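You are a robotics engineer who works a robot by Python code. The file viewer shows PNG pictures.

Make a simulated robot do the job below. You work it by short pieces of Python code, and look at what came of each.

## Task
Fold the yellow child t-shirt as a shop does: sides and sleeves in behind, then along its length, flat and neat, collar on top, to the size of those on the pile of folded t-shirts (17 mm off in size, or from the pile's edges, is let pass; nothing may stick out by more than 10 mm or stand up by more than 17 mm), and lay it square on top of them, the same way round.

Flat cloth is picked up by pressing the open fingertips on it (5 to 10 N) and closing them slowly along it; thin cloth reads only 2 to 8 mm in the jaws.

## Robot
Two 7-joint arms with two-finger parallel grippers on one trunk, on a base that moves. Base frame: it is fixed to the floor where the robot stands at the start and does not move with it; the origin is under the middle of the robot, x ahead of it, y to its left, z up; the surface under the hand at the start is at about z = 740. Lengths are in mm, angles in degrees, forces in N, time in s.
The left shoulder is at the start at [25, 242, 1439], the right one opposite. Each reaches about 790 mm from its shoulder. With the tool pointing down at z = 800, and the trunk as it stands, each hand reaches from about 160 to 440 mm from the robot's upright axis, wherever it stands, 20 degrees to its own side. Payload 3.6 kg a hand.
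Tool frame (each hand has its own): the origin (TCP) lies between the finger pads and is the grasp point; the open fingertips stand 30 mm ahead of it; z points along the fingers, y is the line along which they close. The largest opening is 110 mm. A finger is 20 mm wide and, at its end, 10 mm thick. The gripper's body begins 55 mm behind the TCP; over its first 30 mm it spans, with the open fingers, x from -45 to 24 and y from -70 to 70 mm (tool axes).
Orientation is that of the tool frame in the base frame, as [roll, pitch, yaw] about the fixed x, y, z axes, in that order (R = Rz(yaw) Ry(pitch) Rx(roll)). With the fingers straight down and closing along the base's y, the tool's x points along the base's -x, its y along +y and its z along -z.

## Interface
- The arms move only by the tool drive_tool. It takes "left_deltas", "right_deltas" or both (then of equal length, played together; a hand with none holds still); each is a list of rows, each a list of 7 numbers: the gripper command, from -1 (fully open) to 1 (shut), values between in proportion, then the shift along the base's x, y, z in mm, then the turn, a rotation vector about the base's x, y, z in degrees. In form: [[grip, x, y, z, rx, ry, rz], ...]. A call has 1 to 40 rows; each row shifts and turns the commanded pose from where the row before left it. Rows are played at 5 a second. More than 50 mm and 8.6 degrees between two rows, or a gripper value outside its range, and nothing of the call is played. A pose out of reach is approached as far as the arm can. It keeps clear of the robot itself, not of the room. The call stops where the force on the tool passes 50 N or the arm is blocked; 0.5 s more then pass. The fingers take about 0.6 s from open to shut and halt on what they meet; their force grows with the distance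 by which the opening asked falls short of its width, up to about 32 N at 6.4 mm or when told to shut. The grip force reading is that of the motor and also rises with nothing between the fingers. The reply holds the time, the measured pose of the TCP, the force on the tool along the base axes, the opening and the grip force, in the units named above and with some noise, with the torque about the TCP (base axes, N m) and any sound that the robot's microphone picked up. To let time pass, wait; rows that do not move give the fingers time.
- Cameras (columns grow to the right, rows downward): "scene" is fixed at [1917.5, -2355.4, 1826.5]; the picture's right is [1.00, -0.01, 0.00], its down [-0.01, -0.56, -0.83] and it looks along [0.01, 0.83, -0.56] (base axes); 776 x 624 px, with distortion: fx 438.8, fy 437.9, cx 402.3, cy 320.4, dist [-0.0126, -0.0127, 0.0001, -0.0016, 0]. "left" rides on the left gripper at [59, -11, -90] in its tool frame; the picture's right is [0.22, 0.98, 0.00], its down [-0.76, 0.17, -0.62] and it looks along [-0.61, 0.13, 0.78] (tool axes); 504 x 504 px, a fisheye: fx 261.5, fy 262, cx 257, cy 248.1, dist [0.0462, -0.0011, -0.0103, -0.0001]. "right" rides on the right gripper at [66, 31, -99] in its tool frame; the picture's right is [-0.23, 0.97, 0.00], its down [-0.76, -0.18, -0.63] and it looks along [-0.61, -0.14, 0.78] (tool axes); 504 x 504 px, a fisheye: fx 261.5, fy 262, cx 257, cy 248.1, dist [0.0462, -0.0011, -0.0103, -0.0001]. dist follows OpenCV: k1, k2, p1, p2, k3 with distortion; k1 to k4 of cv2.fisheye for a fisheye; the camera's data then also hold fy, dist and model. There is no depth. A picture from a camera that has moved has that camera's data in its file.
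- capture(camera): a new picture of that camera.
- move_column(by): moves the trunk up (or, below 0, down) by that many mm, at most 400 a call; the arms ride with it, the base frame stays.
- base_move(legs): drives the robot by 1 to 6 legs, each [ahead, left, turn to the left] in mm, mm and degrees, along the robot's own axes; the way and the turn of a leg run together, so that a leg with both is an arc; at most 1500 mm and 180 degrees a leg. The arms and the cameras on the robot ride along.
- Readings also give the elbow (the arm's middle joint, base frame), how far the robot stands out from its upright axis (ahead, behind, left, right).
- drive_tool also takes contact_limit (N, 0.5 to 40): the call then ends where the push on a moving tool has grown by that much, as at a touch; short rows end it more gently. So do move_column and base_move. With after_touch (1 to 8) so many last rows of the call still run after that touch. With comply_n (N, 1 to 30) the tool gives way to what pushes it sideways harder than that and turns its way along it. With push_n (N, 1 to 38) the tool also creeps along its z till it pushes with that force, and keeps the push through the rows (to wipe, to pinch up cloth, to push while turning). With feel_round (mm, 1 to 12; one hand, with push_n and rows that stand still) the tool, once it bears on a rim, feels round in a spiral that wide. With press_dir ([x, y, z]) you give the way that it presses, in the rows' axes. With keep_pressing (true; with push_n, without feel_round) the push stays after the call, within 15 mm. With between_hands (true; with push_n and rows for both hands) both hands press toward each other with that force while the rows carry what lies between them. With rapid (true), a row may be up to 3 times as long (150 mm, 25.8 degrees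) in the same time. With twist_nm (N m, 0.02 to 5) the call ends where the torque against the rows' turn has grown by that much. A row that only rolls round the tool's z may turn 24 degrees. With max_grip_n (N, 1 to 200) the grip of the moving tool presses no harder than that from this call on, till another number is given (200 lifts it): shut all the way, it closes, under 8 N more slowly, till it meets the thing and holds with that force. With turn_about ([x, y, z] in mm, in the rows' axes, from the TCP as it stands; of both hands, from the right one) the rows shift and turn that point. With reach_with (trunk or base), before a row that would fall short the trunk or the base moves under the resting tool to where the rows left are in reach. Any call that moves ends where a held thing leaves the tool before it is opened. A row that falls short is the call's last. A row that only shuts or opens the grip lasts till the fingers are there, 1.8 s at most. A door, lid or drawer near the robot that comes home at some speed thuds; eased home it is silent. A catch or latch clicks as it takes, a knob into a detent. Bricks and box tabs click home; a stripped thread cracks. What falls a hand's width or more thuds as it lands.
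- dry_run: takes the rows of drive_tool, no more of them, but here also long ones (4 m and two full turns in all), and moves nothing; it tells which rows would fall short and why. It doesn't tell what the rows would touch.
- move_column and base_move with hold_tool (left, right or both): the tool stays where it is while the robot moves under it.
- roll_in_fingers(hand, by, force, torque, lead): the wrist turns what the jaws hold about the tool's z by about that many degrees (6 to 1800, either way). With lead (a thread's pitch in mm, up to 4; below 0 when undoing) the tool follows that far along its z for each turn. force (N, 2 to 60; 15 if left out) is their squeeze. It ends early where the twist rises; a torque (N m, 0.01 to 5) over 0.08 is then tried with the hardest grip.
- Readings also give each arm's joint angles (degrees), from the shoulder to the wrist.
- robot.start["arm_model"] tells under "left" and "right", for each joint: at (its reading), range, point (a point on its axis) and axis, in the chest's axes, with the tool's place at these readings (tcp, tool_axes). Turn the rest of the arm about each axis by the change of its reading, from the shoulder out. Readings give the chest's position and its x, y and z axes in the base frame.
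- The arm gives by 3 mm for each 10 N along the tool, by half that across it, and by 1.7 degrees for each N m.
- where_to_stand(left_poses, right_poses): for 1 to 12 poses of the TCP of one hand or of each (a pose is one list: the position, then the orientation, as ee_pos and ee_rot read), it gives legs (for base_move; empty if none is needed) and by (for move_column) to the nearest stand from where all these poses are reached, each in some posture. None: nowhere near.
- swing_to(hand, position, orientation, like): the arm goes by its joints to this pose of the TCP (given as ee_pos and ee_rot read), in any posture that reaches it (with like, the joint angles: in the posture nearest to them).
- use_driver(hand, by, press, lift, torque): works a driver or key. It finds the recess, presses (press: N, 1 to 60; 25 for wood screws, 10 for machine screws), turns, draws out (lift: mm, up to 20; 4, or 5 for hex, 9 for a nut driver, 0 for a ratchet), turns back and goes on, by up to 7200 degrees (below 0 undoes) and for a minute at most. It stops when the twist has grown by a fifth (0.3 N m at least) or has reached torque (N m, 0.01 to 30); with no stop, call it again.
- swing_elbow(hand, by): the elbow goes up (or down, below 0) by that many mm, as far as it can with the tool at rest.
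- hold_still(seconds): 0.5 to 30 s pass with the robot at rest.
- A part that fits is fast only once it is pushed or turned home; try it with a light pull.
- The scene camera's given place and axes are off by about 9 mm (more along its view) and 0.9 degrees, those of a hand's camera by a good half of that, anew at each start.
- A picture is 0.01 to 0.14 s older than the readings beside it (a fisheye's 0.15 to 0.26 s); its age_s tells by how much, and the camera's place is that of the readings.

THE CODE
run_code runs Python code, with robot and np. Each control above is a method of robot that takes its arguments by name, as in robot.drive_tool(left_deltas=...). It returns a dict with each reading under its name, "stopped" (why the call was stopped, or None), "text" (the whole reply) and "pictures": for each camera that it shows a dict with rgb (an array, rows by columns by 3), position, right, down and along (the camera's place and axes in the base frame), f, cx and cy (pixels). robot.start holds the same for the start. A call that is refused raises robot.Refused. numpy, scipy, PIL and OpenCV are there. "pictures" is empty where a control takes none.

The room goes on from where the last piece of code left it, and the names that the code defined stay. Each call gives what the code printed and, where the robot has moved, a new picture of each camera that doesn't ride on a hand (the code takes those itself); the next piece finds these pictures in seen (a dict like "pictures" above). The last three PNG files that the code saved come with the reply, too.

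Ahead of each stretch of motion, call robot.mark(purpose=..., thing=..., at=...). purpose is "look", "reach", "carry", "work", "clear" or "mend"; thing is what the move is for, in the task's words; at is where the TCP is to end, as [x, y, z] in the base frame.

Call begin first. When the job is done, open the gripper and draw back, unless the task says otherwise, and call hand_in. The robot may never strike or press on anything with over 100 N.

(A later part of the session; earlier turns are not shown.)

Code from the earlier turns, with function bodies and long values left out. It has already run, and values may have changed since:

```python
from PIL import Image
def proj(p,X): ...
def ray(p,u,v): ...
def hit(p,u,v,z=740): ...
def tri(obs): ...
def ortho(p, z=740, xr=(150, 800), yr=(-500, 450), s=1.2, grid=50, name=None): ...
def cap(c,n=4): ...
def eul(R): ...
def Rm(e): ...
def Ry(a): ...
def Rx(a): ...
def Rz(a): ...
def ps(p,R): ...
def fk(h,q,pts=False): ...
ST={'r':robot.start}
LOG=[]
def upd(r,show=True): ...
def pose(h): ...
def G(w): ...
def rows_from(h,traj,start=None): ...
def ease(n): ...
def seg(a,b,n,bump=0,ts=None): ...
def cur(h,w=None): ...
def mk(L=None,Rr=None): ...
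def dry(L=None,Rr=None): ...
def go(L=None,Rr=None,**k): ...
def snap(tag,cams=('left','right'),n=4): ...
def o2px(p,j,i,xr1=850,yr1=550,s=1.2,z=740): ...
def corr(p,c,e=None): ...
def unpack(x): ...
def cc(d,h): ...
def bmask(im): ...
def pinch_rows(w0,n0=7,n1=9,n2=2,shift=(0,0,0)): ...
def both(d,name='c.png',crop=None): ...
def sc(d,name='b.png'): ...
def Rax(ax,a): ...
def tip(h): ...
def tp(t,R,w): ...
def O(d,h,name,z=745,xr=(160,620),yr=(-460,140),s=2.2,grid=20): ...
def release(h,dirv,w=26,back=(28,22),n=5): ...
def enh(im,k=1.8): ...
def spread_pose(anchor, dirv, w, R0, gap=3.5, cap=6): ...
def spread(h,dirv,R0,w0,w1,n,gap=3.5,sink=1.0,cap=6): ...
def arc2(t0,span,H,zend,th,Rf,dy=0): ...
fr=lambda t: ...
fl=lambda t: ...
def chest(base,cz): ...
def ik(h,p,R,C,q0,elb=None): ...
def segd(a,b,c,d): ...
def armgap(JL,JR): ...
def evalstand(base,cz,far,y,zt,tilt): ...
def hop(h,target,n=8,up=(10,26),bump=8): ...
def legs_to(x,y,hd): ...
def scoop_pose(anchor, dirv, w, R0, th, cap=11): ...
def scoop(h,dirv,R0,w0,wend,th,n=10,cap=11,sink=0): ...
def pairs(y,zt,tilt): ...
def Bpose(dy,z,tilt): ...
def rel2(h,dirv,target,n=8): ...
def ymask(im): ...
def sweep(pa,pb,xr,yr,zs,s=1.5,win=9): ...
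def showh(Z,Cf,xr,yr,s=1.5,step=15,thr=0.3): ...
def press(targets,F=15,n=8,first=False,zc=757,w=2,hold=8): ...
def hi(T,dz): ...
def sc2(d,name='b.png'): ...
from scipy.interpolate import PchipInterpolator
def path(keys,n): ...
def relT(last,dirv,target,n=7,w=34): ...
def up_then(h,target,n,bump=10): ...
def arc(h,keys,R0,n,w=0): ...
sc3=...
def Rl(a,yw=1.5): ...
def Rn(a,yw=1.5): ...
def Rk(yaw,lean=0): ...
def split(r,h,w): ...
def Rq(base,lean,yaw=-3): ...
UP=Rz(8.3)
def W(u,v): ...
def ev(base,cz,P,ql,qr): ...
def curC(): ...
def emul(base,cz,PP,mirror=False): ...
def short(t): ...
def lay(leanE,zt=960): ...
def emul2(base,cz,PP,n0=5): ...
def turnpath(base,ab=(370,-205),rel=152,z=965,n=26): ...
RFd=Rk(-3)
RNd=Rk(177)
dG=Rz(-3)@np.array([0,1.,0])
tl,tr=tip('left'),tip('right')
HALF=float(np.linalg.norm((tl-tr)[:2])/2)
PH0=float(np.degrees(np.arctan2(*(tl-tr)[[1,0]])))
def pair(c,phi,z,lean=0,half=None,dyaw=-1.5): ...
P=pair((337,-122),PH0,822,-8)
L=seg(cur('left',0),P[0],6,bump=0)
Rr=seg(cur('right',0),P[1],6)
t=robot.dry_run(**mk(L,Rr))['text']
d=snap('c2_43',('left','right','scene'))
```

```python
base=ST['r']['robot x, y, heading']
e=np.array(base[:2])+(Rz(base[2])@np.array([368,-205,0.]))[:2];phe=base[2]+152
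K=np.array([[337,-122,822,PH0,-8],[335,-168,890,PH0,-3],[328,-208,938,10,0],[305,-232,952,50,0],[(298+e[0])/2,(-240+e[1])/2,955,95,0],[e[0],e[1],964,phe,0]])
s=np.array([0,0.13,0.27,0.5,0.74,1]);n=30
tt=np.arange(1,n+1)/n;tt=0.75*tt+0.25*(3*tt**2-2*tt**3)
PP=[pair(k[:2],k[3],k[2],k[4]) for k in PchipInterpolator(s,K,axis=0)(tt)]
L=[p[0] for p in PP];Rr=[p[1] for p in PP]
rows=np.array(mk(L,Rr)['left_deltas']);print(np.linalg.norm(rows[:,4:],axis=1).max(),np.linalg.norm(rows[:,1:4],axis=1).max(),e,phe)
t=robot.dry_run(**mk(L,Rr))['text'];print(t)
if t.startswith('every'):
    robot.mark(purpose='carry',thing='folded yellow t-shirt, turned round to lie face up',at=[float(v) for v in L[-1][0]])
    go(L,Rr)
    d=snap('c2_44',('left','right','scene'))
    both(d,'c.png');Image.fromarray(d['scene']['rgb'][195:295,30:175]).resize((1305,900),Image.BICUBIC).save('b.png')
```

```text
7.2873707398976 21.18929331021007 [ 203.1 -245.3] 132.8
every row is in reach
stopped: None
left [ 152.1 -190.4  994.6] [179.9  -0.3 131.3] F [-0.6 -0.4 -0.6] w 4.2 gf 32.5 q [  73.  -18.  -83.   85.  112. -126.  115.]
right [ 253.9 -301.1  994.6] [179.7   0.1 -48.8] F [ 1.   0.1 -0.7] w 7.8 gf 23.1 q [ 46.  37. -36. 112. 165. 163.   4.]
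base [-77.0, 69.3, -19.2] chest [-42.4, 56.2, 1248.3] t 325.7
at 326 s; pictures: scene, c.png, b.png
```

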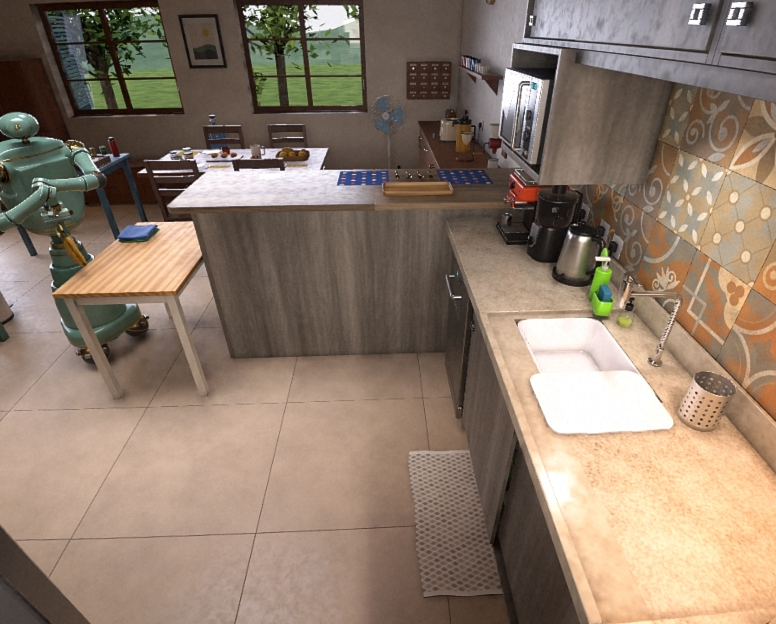

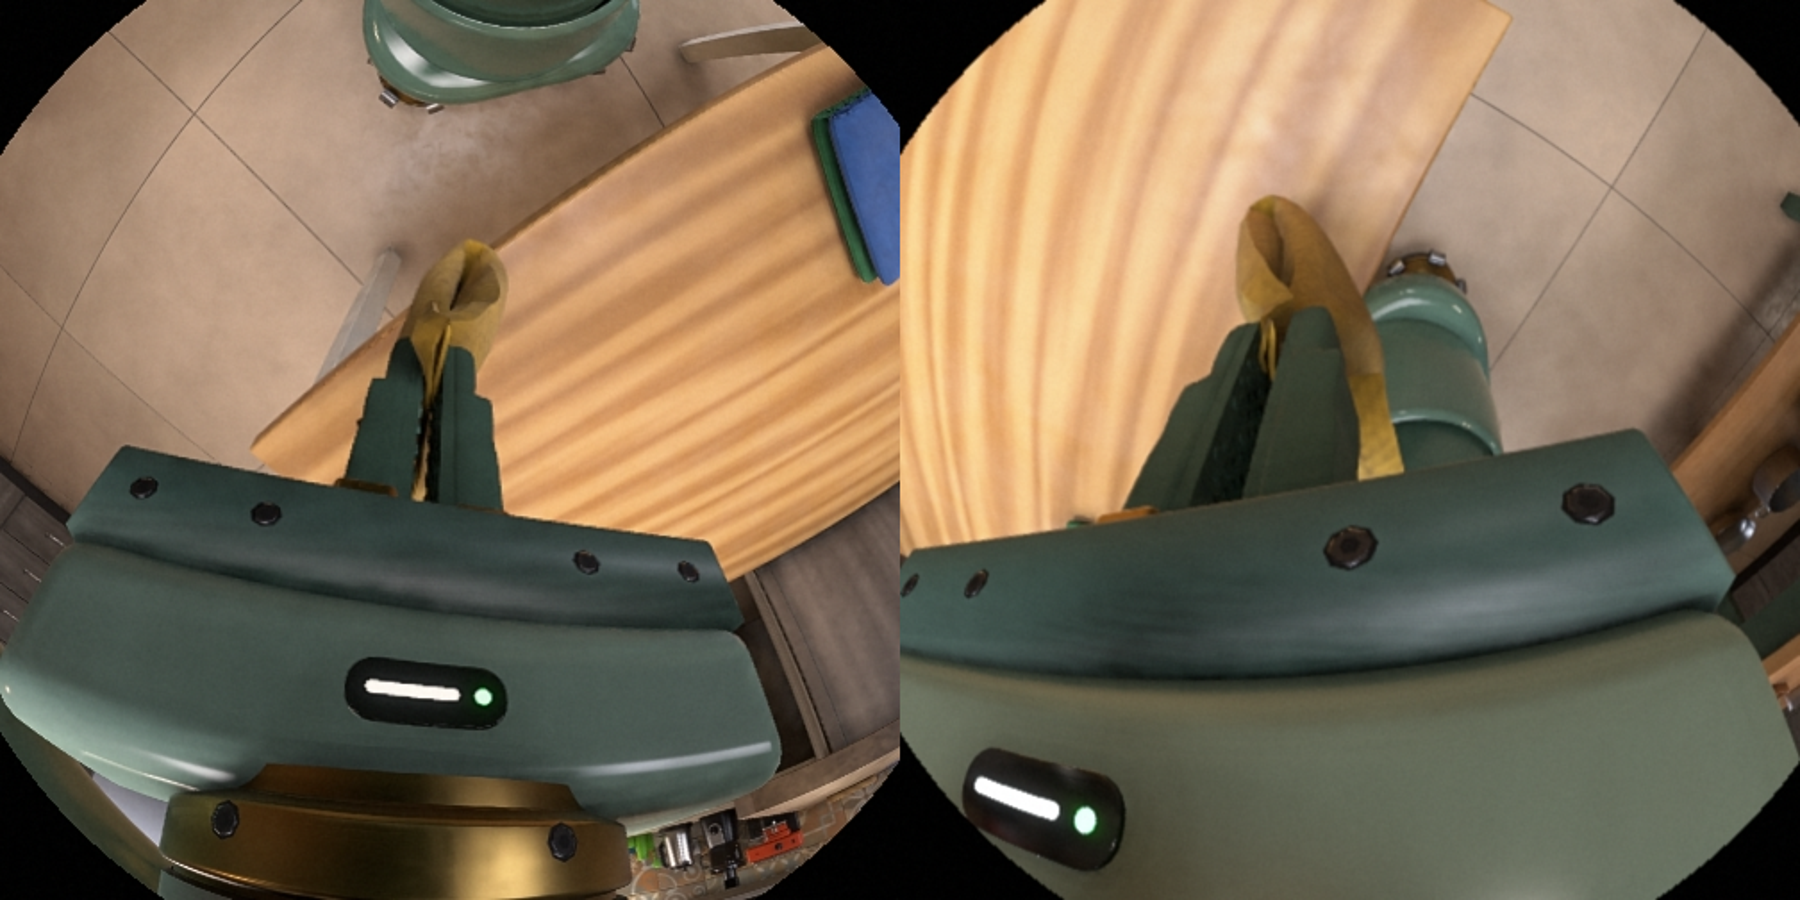

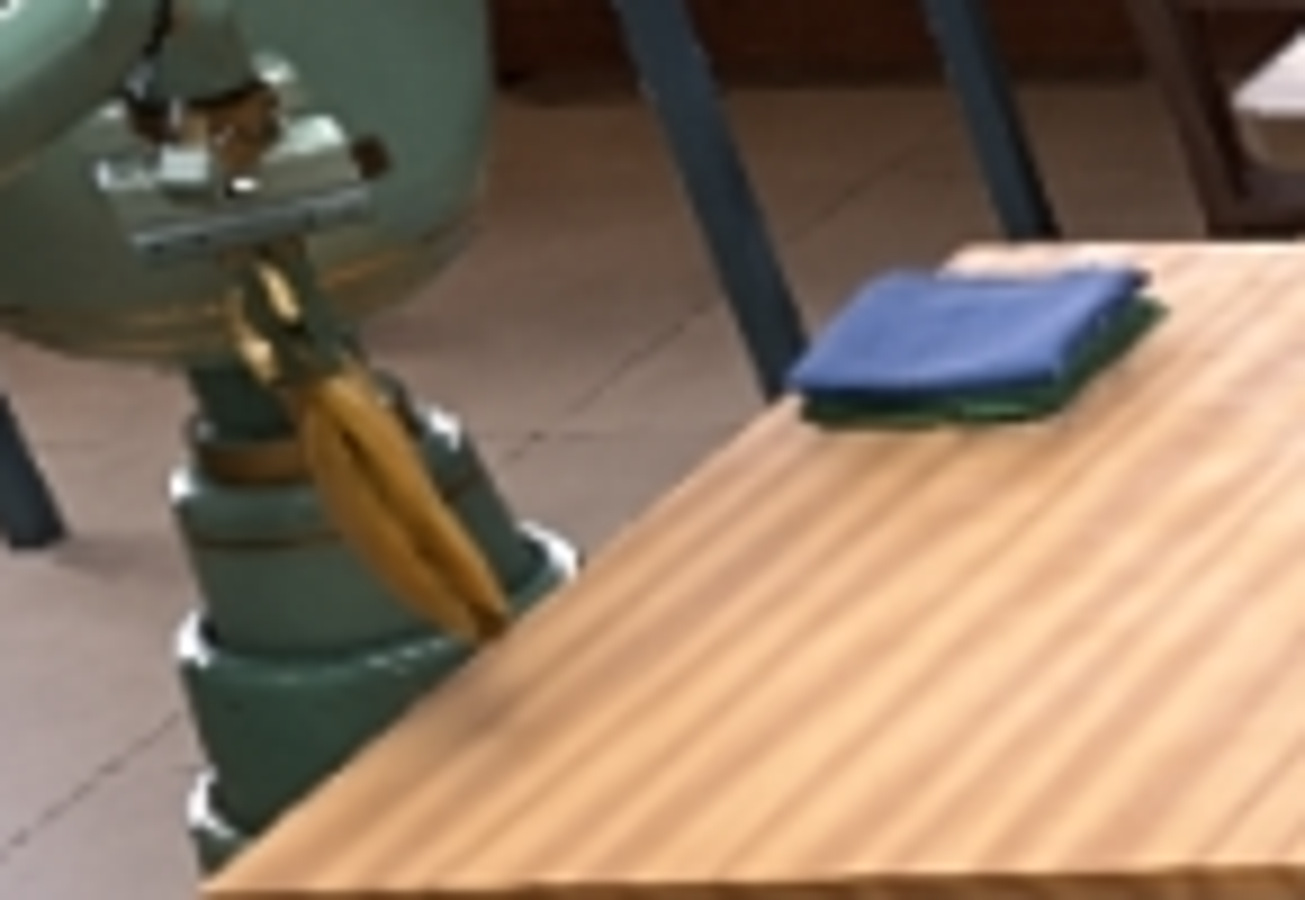

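```python
tl,tr=tip('left'),tip('right');print(tl,tr)
sc_=d['scene']
# tip of the fingers in the scene picture, to take out the scene camera's offset
print('scene proj of tips',proj(sc_,tr),proj(sc_,tl))
for z in (800,790,780):
    print(z,'L',hit(cc(d,'left'),472/1.786,241/1.786,z).round(),'R',hit(cc(d,'right'),(1272-900)/1.786,197/1.786,z).round(),'S',hit(sc_,85,265.5,z).round())
def lay(leanE,zt=964,v0=85,vE=250):
    K=path([[0,v0,zt,0],[0,v0+45,935,leanE*0.05],[0,205,880,leanE*0.35],[0,vE-9,820,leanE*0.8],[0,vE,785,leanE]],10)
    return [pair(W(322,v0),188.3,zt,0)]+[pair(W(322,k[1]),188.3,k[2],k[3]) for k in K]
def emul3(base,cz,PP):
    c,CR=chest(base,cz);c1,CR1=chest(ST['r']['robot x, y, heading'],ST['r']['chest position'][2]);L=[];Rr=[]
    for Pl,Pr in PP:
        o=[(c1+CR1@CR.T@(p-c),CR1@CR.T@R,w) for p,R,w in (Pl,Pr)]
        L.append(o[0]);Rr.append(o[1])
    return robot.dry_run(**mk(L,Rr))['text']
for cz in (1248,1225):
  for b in [(-110,100,36),(-100,105,36),(-90,100,36),(-90,115,33),(-80,120,32),(-100,130,30),(-90,90,40)]: print(cz,b,short(emul3(b,cz,lay(35))))
```

```text
[ 152.  -190.2  964.6] [ 253.7 -301.2  964.6]
scene proj of tips [ 64.3 235.9] [ 58.4 227.6]
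800 L [ 159. -171.  800.] R [ 286. -303.  800.] S [ 295. -304.  800.]
790 L [ 162. -172.  790.] R [ 287. -301.  790.] S [ 279. -284.  790.]
780 L [ 164. -173.  780.] R [ 288. -299.  780.] S [ 264. -264.  780.]
1248 (-110, 100, 36) r[11] the arm is stretched 18.0
1248 (-100, 105, 36) r[1,10,11] (1 is at the shoulder) 17.0
1248 (-90, 100, 36) r[1,10,11] (1 is at the shoulder) 20.0
1248 (-90, 115, 33) r[1,10,11] (1 is at the shoulder) 18.0
1248 (-80, 120, 32) r[1,11] (1 is at the shoulder) 25.0
1248 (-100, 130, 30) r[11] (1 is at the shoulder) 13.0
1248 (-90, 90, 40) r[1,10,11] (1 is at the shoulder) 35.0
1225 (-110, 100, 36) r[1,10,11] (1 is at the shoulder) 34.0
1225 (-100, 105, 36) r[1,10,11] (1 is at the shoulder) 39.0
1225 (-90, 100, 36) r[1,10,11] (1 is at the shoulder) 41.0
1225 (-90, 115, 33) r[1,10,11] (1 is at the shoulder) 39.0
1225 (-80, 120, 32) r[1,10,11] (1 is at the shoulder) 45.0
1225 (-100, 130, 30) r[1,11] (1 is at the shoulder) 33.0
1225 (-90, 90, 40) r[1,2,3] (1 is at the shoulder) 54.0
at 326 s; pictures: scene
```

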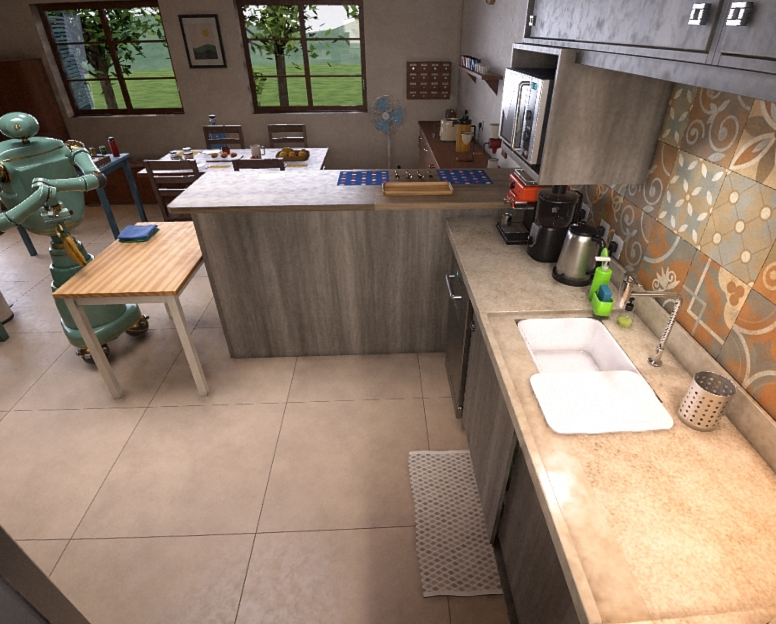

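```python
def lay2(leanE,zE=830,v0=80,vE=248):
    K=path([[0,v0,962,0],[0,v0+25,942,10],[0,165,915,14],[0,220,872,leanE*0.65],[0,vE,zE,leanE]],10)
    return [pair(W(322,k[1]),188.3,k[2],k[3]) for k in K]
for b in [(-110,100,36),(-105,115,35),(-105,130,33),(-115,130,33),(-100,145,30)]:
  for ln in (35,45): print(b,ln,short(emul3(b,1248,lay2(ln))))
```

```text
(-110, 100, 36) 35 OK
(-110, 100, 36) 45 r[9,10] the arm is stretched 6.0
(-105, 115, 35) 35 r[1] (1 is at the shoulder) 11.0
(-105, 115, 35) 45 r[1,10] (1 is at the shoulder) 11.0
(-105, 130, 33) 35 OK
(-105, 130, 33) 45 r[10] the arm is stretched 11.0
(-115, 130, 33) 35 OK
(-115, 130, 33) 45 r[10] the arm is stretched 15.0
(-100, 145, 30) 35 OK
(-100, 145, 30) 45 r[10] (1 is at the shoulder) 9.0
at 326 s; pictures: scene
```

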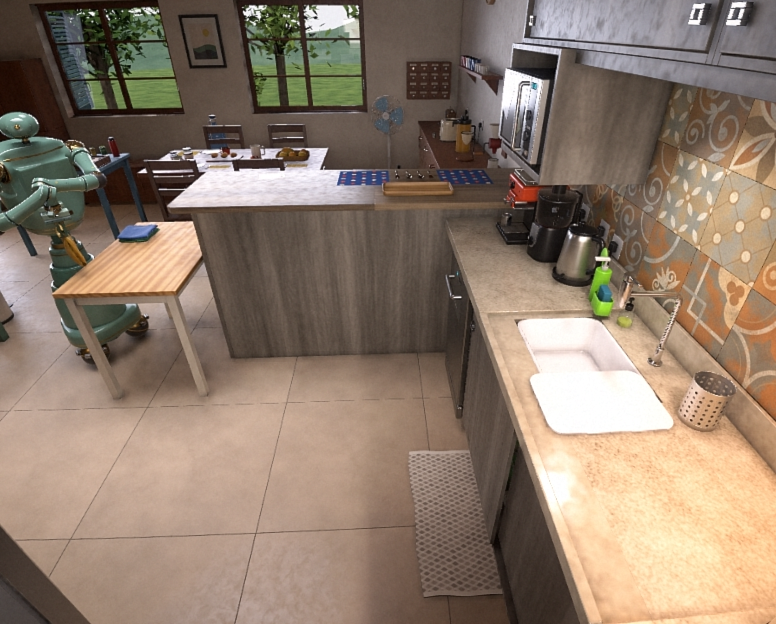

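```python
robot.mark(purpose='carry',thing='folded yellow t-shirt to the pile of folded t-shirts',at=[234,130,995])
upd(robot.base_move(legs=legs_to(-110,104,34)))
upd(robot.hold_still(seconds=0.6),False)
d=snap('c2_45',('left','right','scene'))
both(d,'c.png')
def sc4(d,name='b.png'): Image.fromarray(d['scene']['rgb'][185:265,85:185]).resize((1250,1000),Image.BICUBIC).save(name)
sc4(d)
def UV(p): q=UP.T@np.array([p[0],p[1],0]);return np.array([q[0],q[1],p[2]]).round(1)
print(UV(tip('left')),UV(tip('right')))
def OP(pic,z,ur=(200,445),vr=(40,340),s=2.8,grid=10,name=None):
    q=dict(pic)
    for k in ('position','right','down','along'): q[k]=UP.T@np.array(pic[k],float)
    return ortho(q,z=z,xr=ur,yr=vr,s=s,grid=grid,name=name)
def OP2(d,z,name='a.png',**k):
    Image.fromarray(np.hstack([np.array(OP(cc(d,h),z,**k)) for h in ('left','right')])).save(name)
OP2(d,772)
```

```text
stopped: None
left [236.4 126.  994.3] [ 179.9   -0.4 -176. ] F [-0.2 -0.8 -0.5] w 4.2 gf 32.0 q [  73.  -18.  -83.   85.  112. -126.  115.]
right [385.8 139.  994.1] [179.7   0.1   3.5] F [ 0.3  1.  -0.5] w 7.8 gf 23.3 q [ 46.  37. -36. 112. 165. 163.   4.]
base [-109.0, 104.2, 33.0] chest [-78.1, 122.4, 1248.1] t 329.3
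[251.5  90.8 964.5] [401.3  81.8 964.3]
at 331 s; pictures: scene, c.png, b.png, a.png
```

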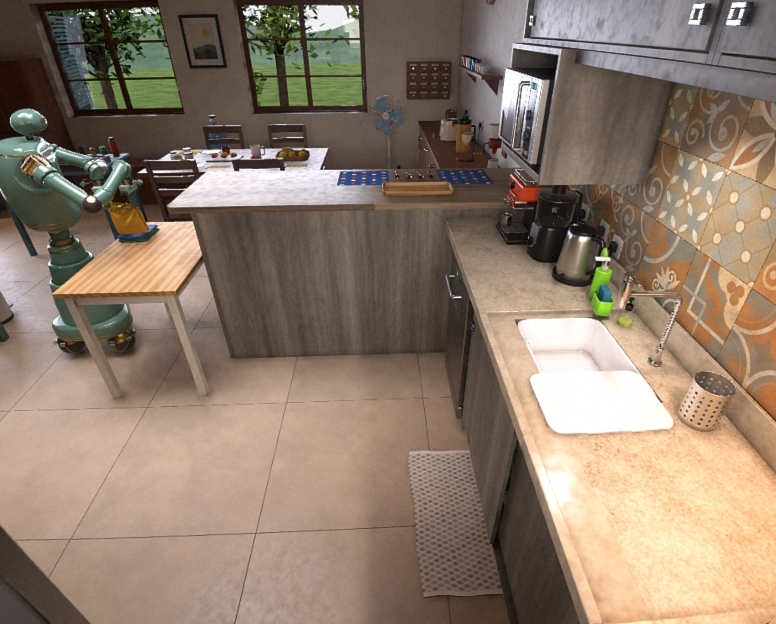

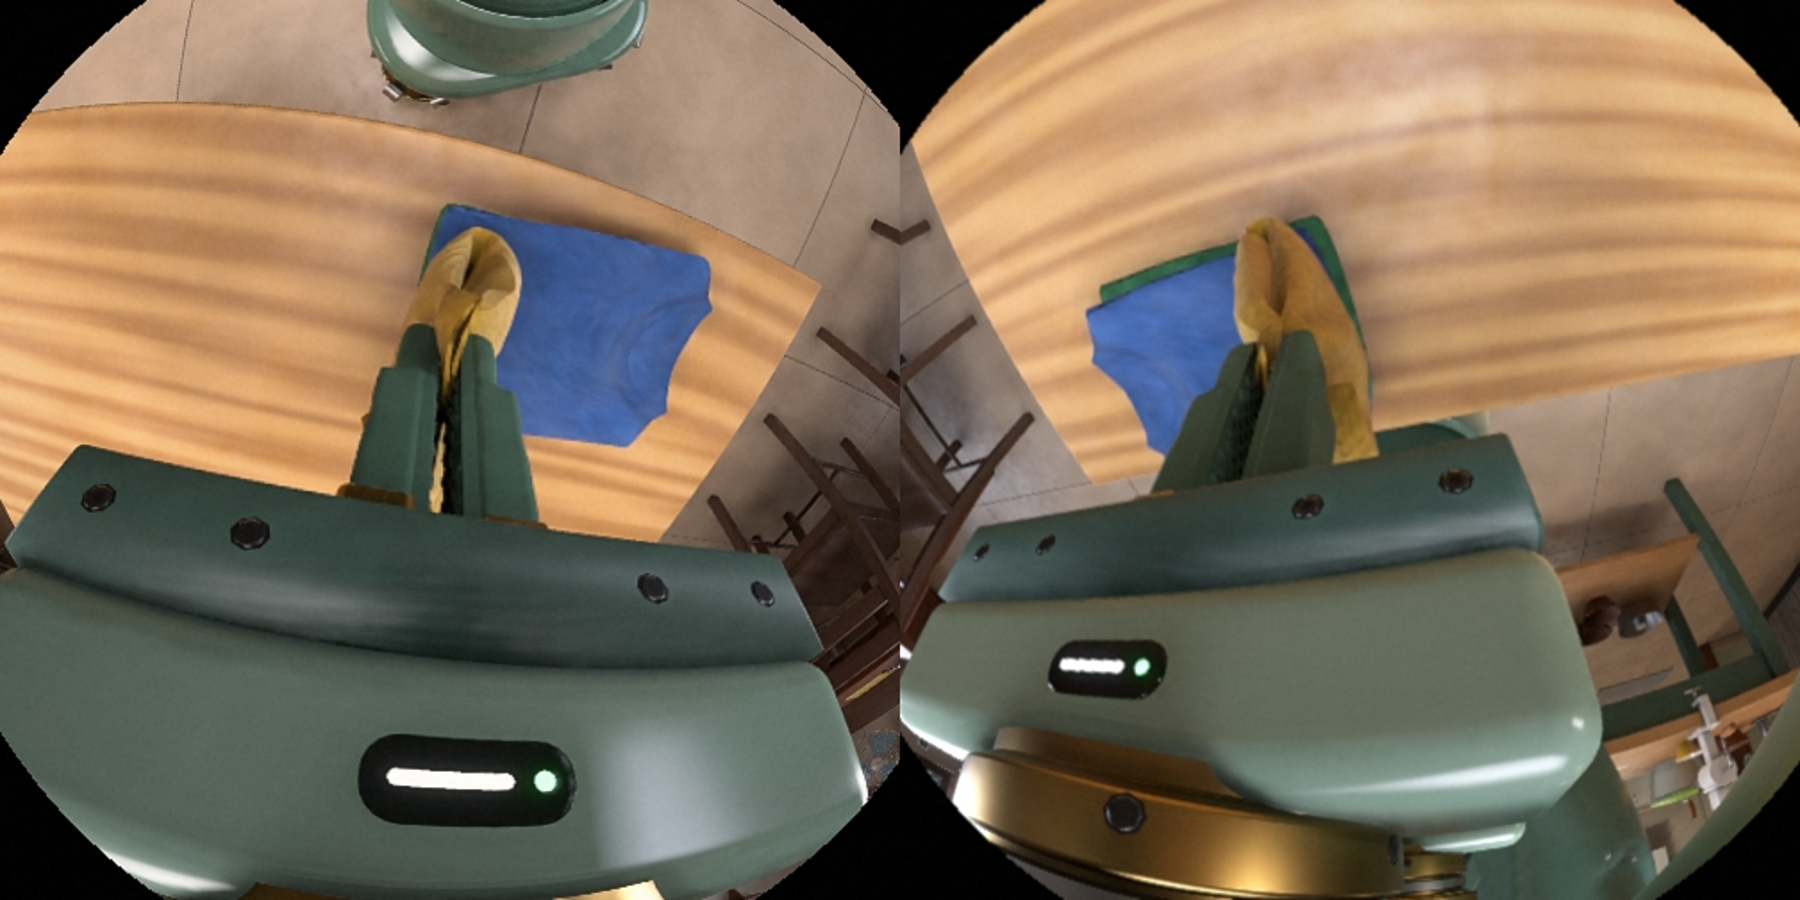

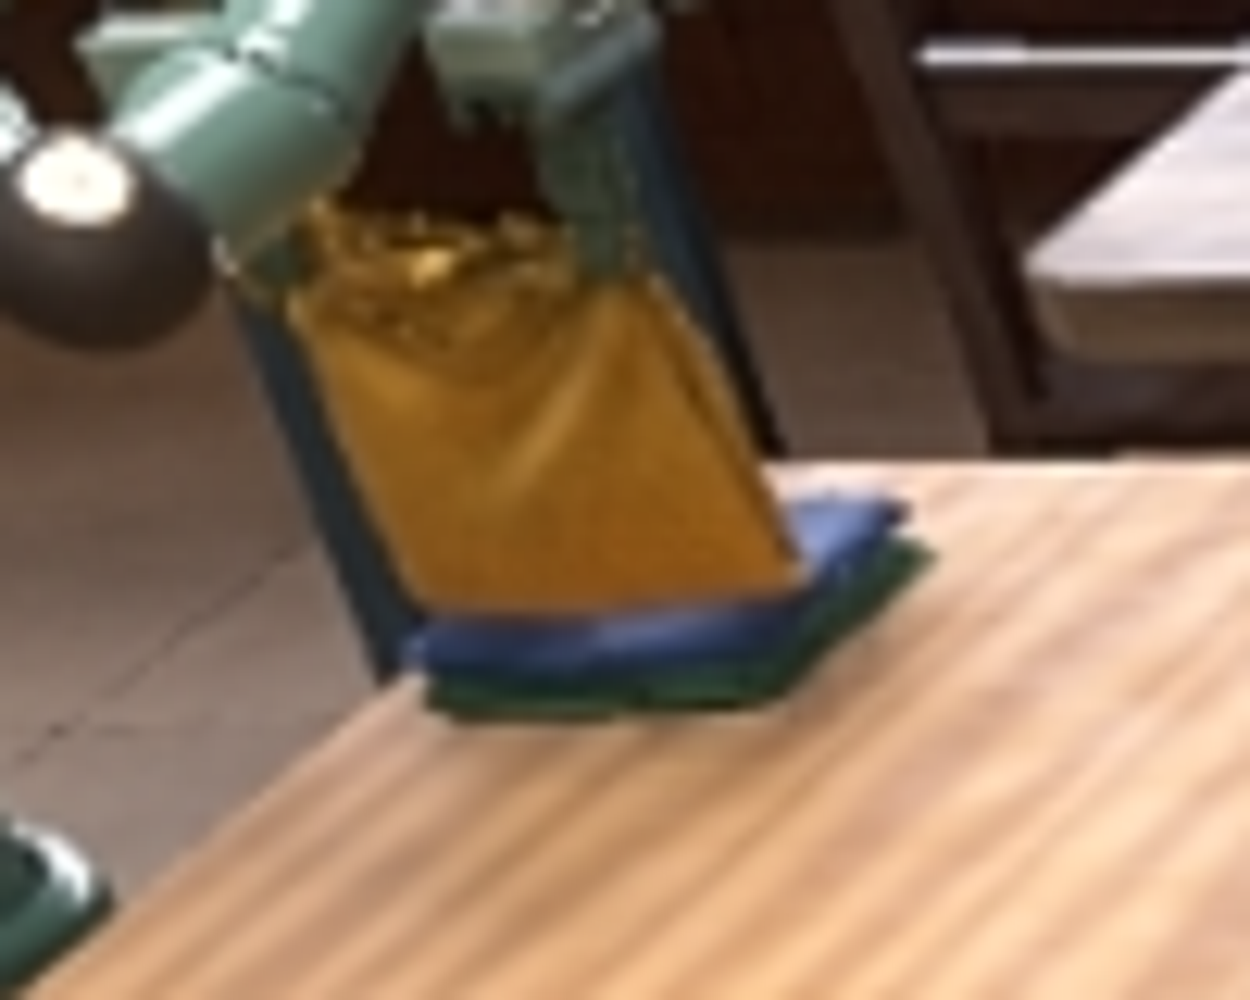

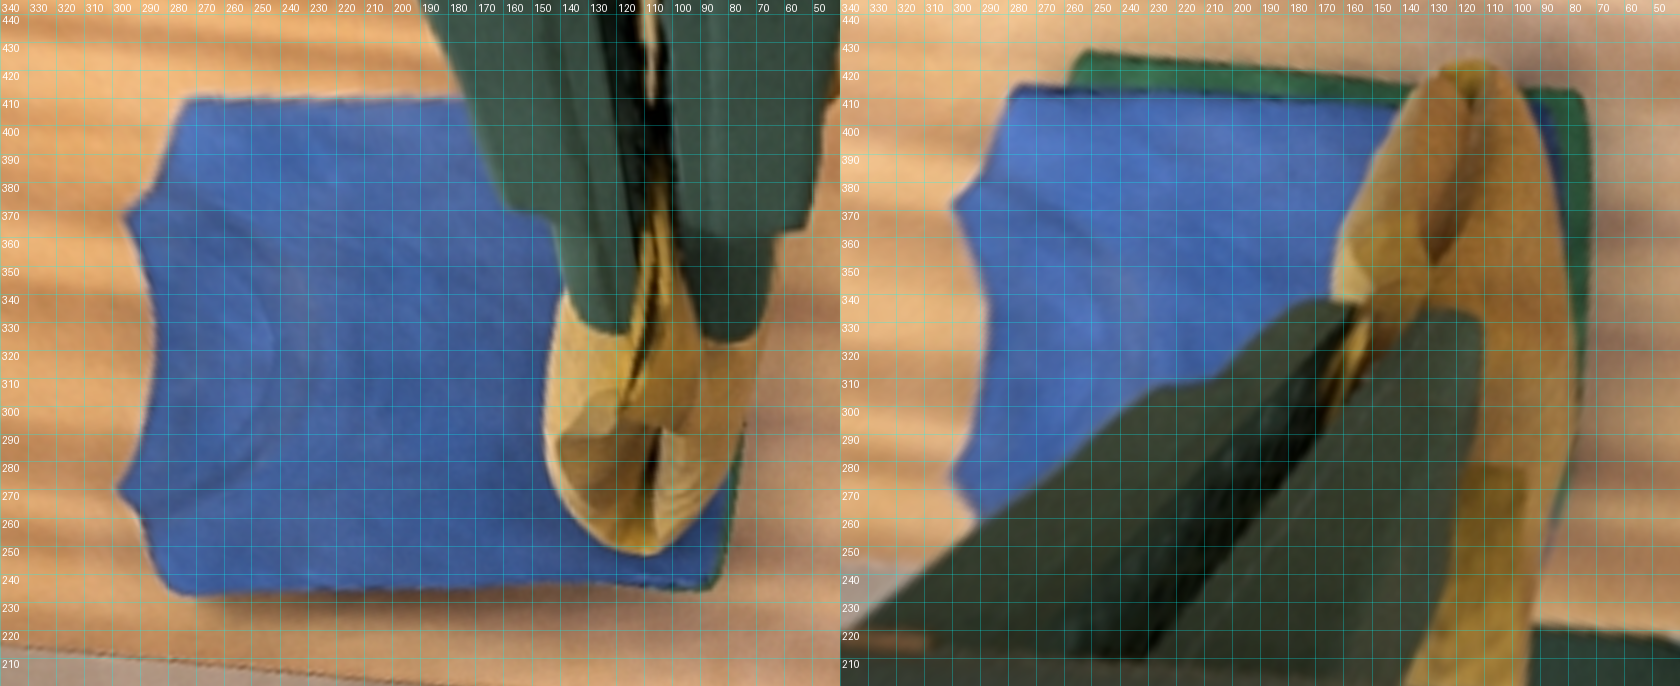

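```python
def PU(u,v,z,lean,phi=186.8): return pair(W(u,v),phi,z,lean)
K=path([[326.4,86.3,964.4,0,184.9],[323,80,956,11,186],[321,80,945,19,186.8],[321,92,937,22,186.8]],7)
PP=[PU(*k) for k in K]
K2=path([[321,92,937,22],[322,135,926,24],[323,185,897,27],[324,222,860,32],[324,238,830,35]],10)
PP2=[PU(*k) for k in K2]
print(short(robot.dry_run(**mk([p[0] for p in PP+PP2],[p[1] for p in PP+PP2]))['text']))
L=[p[0] for p in PP];Rr=[p[1] for p in PP]
t=robot.dry_run(**mk(L,Rr))['text'];print(t)
if t.startswith('every'):
    robot.mark(purpose='carry',thing='folded yellow t-shirt, laid on the pile of folded t-shirts',at=[float(v) for v in L[-1][0]])
    go(L,Rr)
    d=snap('c2_46',('left','right','scene'))
    both(d,'c.png');sc4(d);OP2(d,774,vr=(20,240),s=3.5)
```

```text
OK
every row is in reach
stopped: None
left [229.  139.5 964. ] [-157.9    0.6 -174.6] F [ 0.  -1.  -0.7] w 4.2 gf 32.5 q [  56.   -5.  -72.   96.   96. -111.   98.]
right [382.3 157.2 965.8] [166.9  -1.2   4.8] F [-0.1  0.8 -0.6] w 7.8 gf 22.8 q [ 57.  34. -55. 104. 163. 165.   8.]
base [-108.9, 104.2, 33.0] chest [-78.5, 123.0, 1247.6] t 332.9
at 333 s; pictures: scene, c.png, b.png, a.png
```

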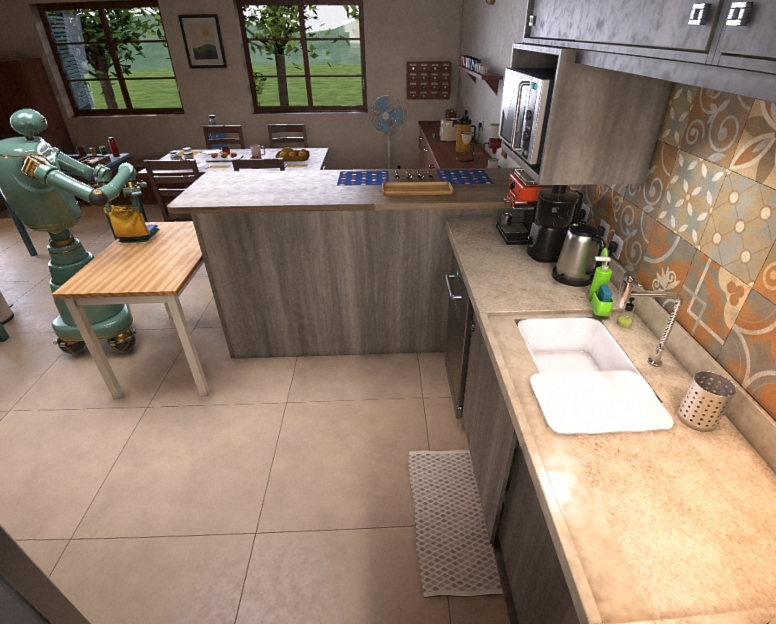

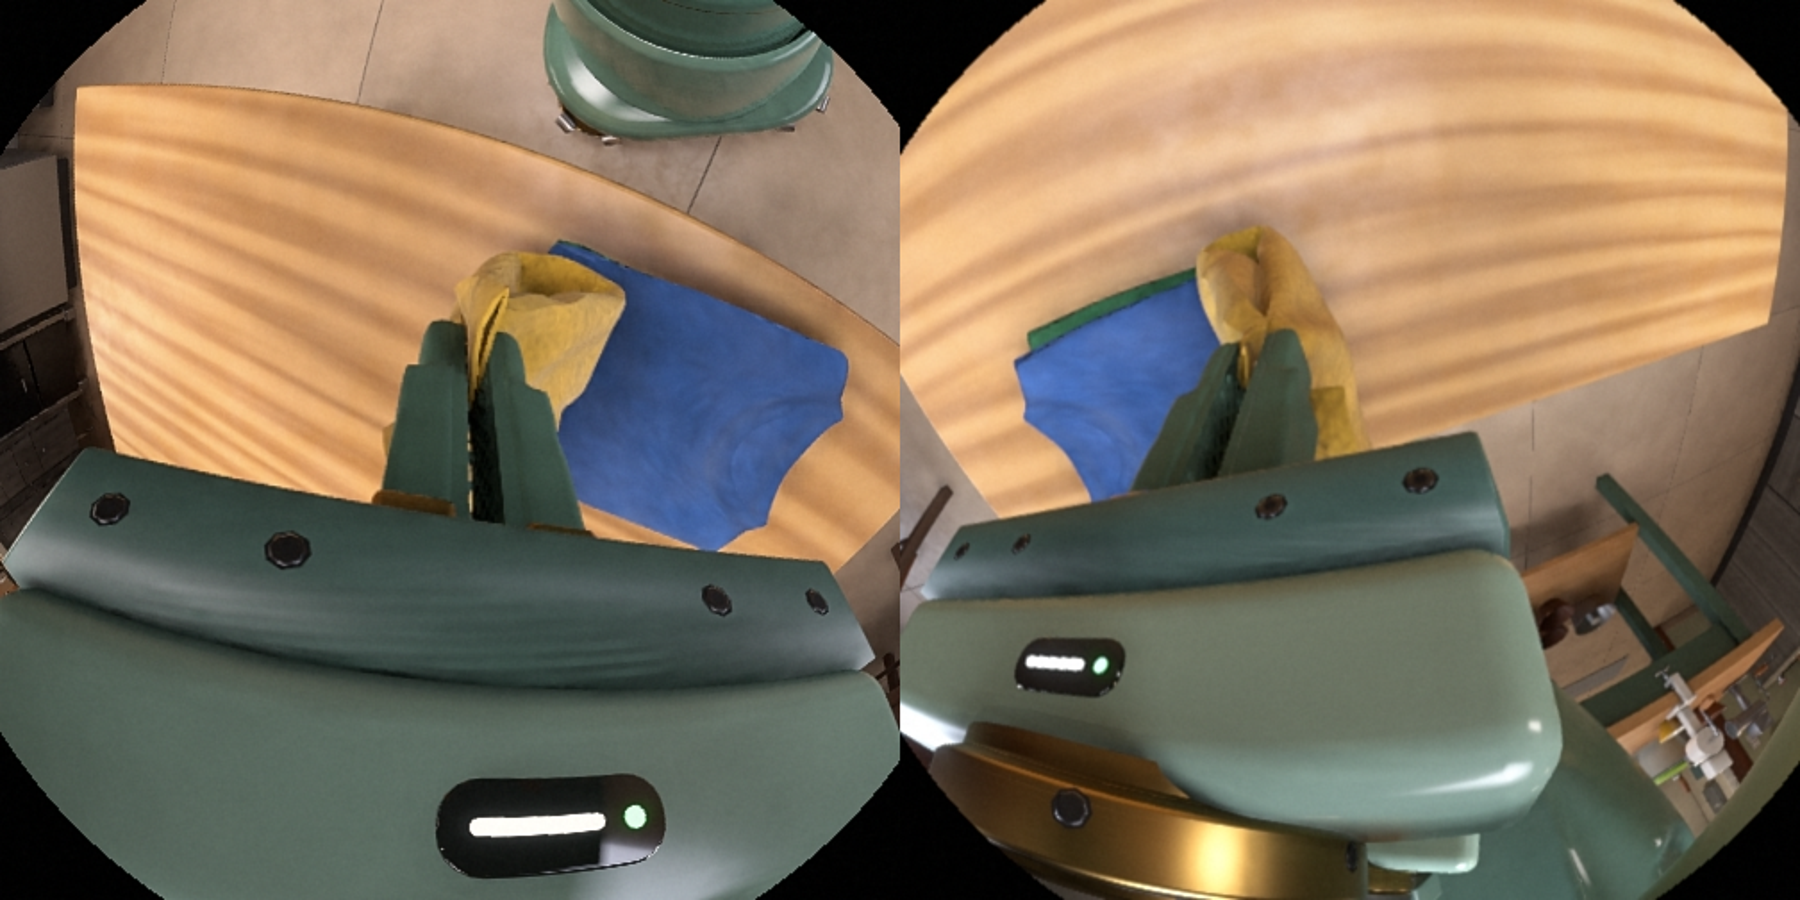

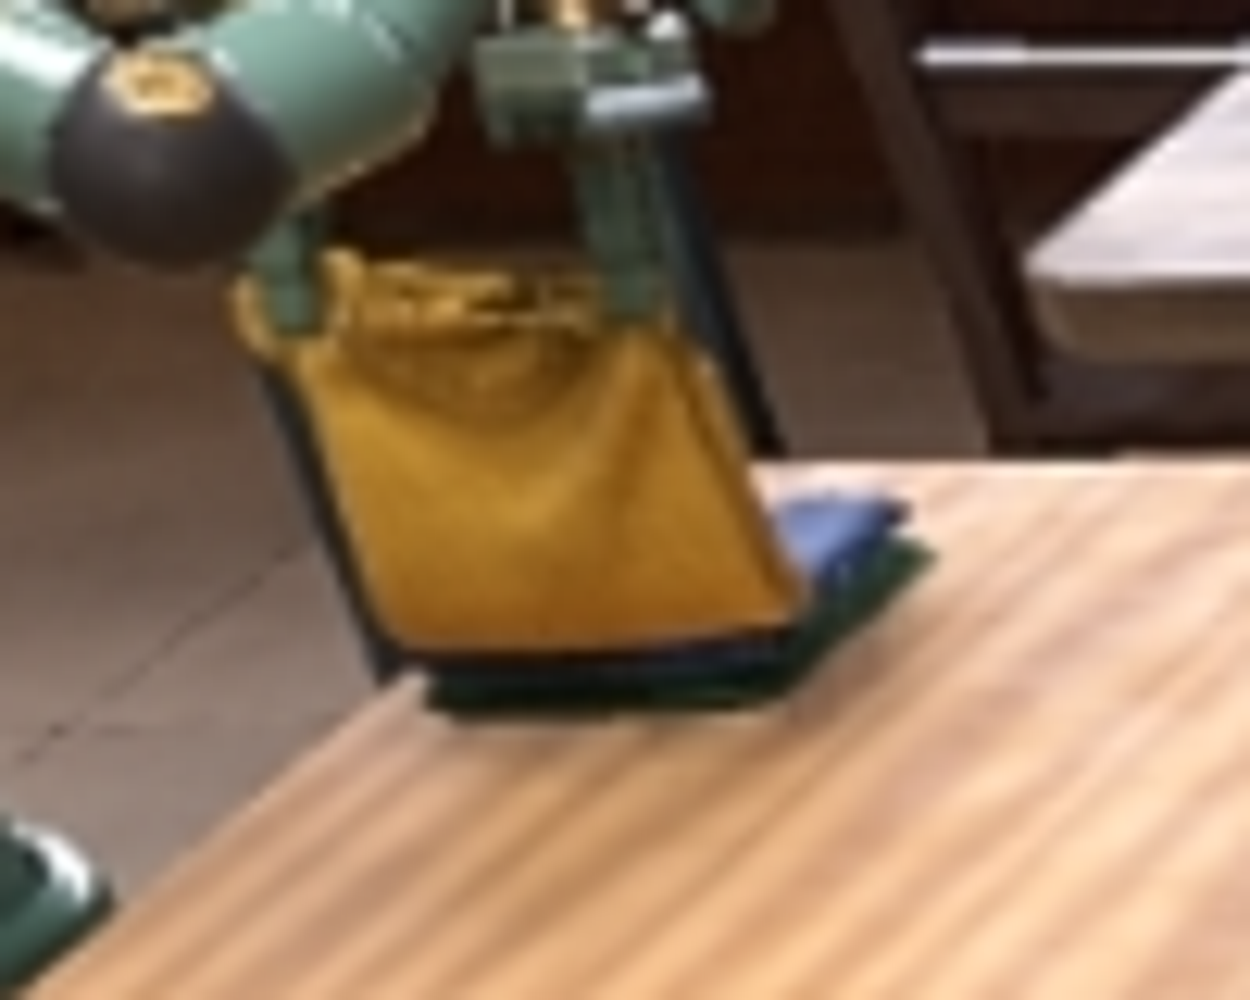

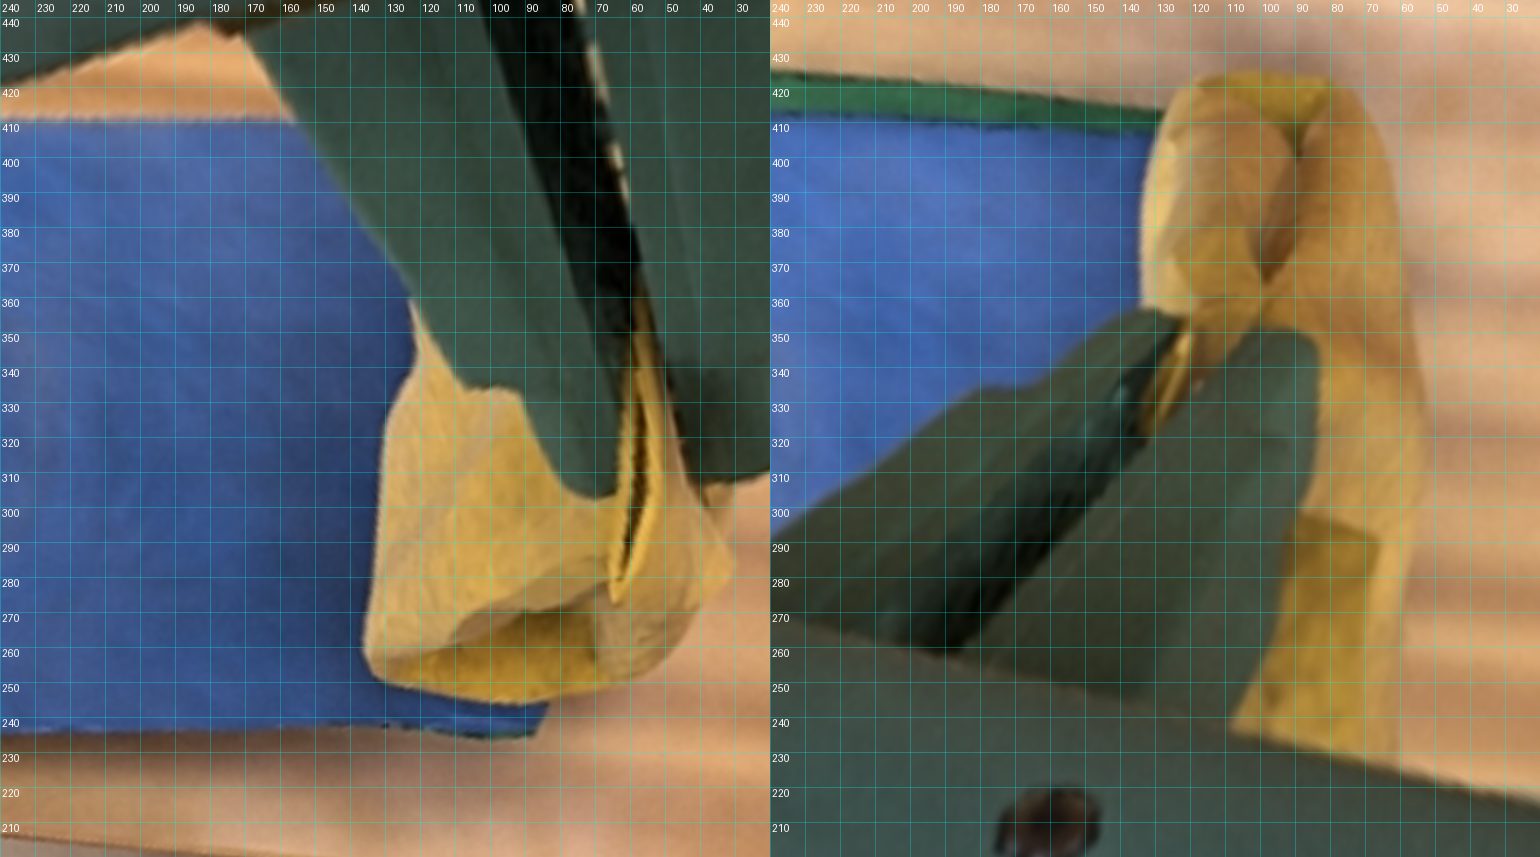

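```python
d=snap('hang2',('left','right','scene'))
both(d,'c.png')
sc4(d,'b.png')
upd(ST['r'])
for h in ('left','right'):
    print(h,UV(tip(h)),UV(d[h]['position']))
print([ (i,x['tag']) for i,x in enumerate(LOG)][-25:])
```

```text
stopped: None
left [229.  139.5 964. ] [-157.9    0.6 -174.6] F [ 0.  -1.  -0.7] w 4.2 gf 32.5 q [  56.   -5.  -72.   96.   96. -111.   98.]
right [382.3 157.2 965.8] [166.9  -1.2   4.8] F [-0.1  0.8 -0.6] w 7.8 gf 22.8 q [ 57.  34. -55. 104. 163. 165.   8.]
base [-108.9, 104.2, 33.0] chest [-78.5, 123.0, 1247.6] t 332.9
left [246.5  93.7 936.2] [ 183.1  132.9 1056.9]
right [401.2  93.5 936.6] [ 460.    73.2 1078.7]
[(70, 'c2_24'), (71, 'c2_25'), (72, 'c2_26'), (73, 'c2_27'), (74, 'c2_28'), (75, 'c2_29'), (76, 'c2_30'), (77, 'c2_31'), (78, 'c2_32'), (79, 'c2_33'), (80, 'c2_34'), (81, 'c2_35'), (82, 'c2_36'), (83, 'c2_36b'), (84, 'c2_37'), (85, 'c2_38'), (86, 'c2_39'), (87, 'c2_40'), (88, 'c2_41'), (89, 'c2_42'), (90, 'c2_43'), (91, 'c2_44'), (92, 'c2_45'), (93, 'c2_46'), (94, 'hang2')]
at 333 s; pictures: c.png, b.png
```

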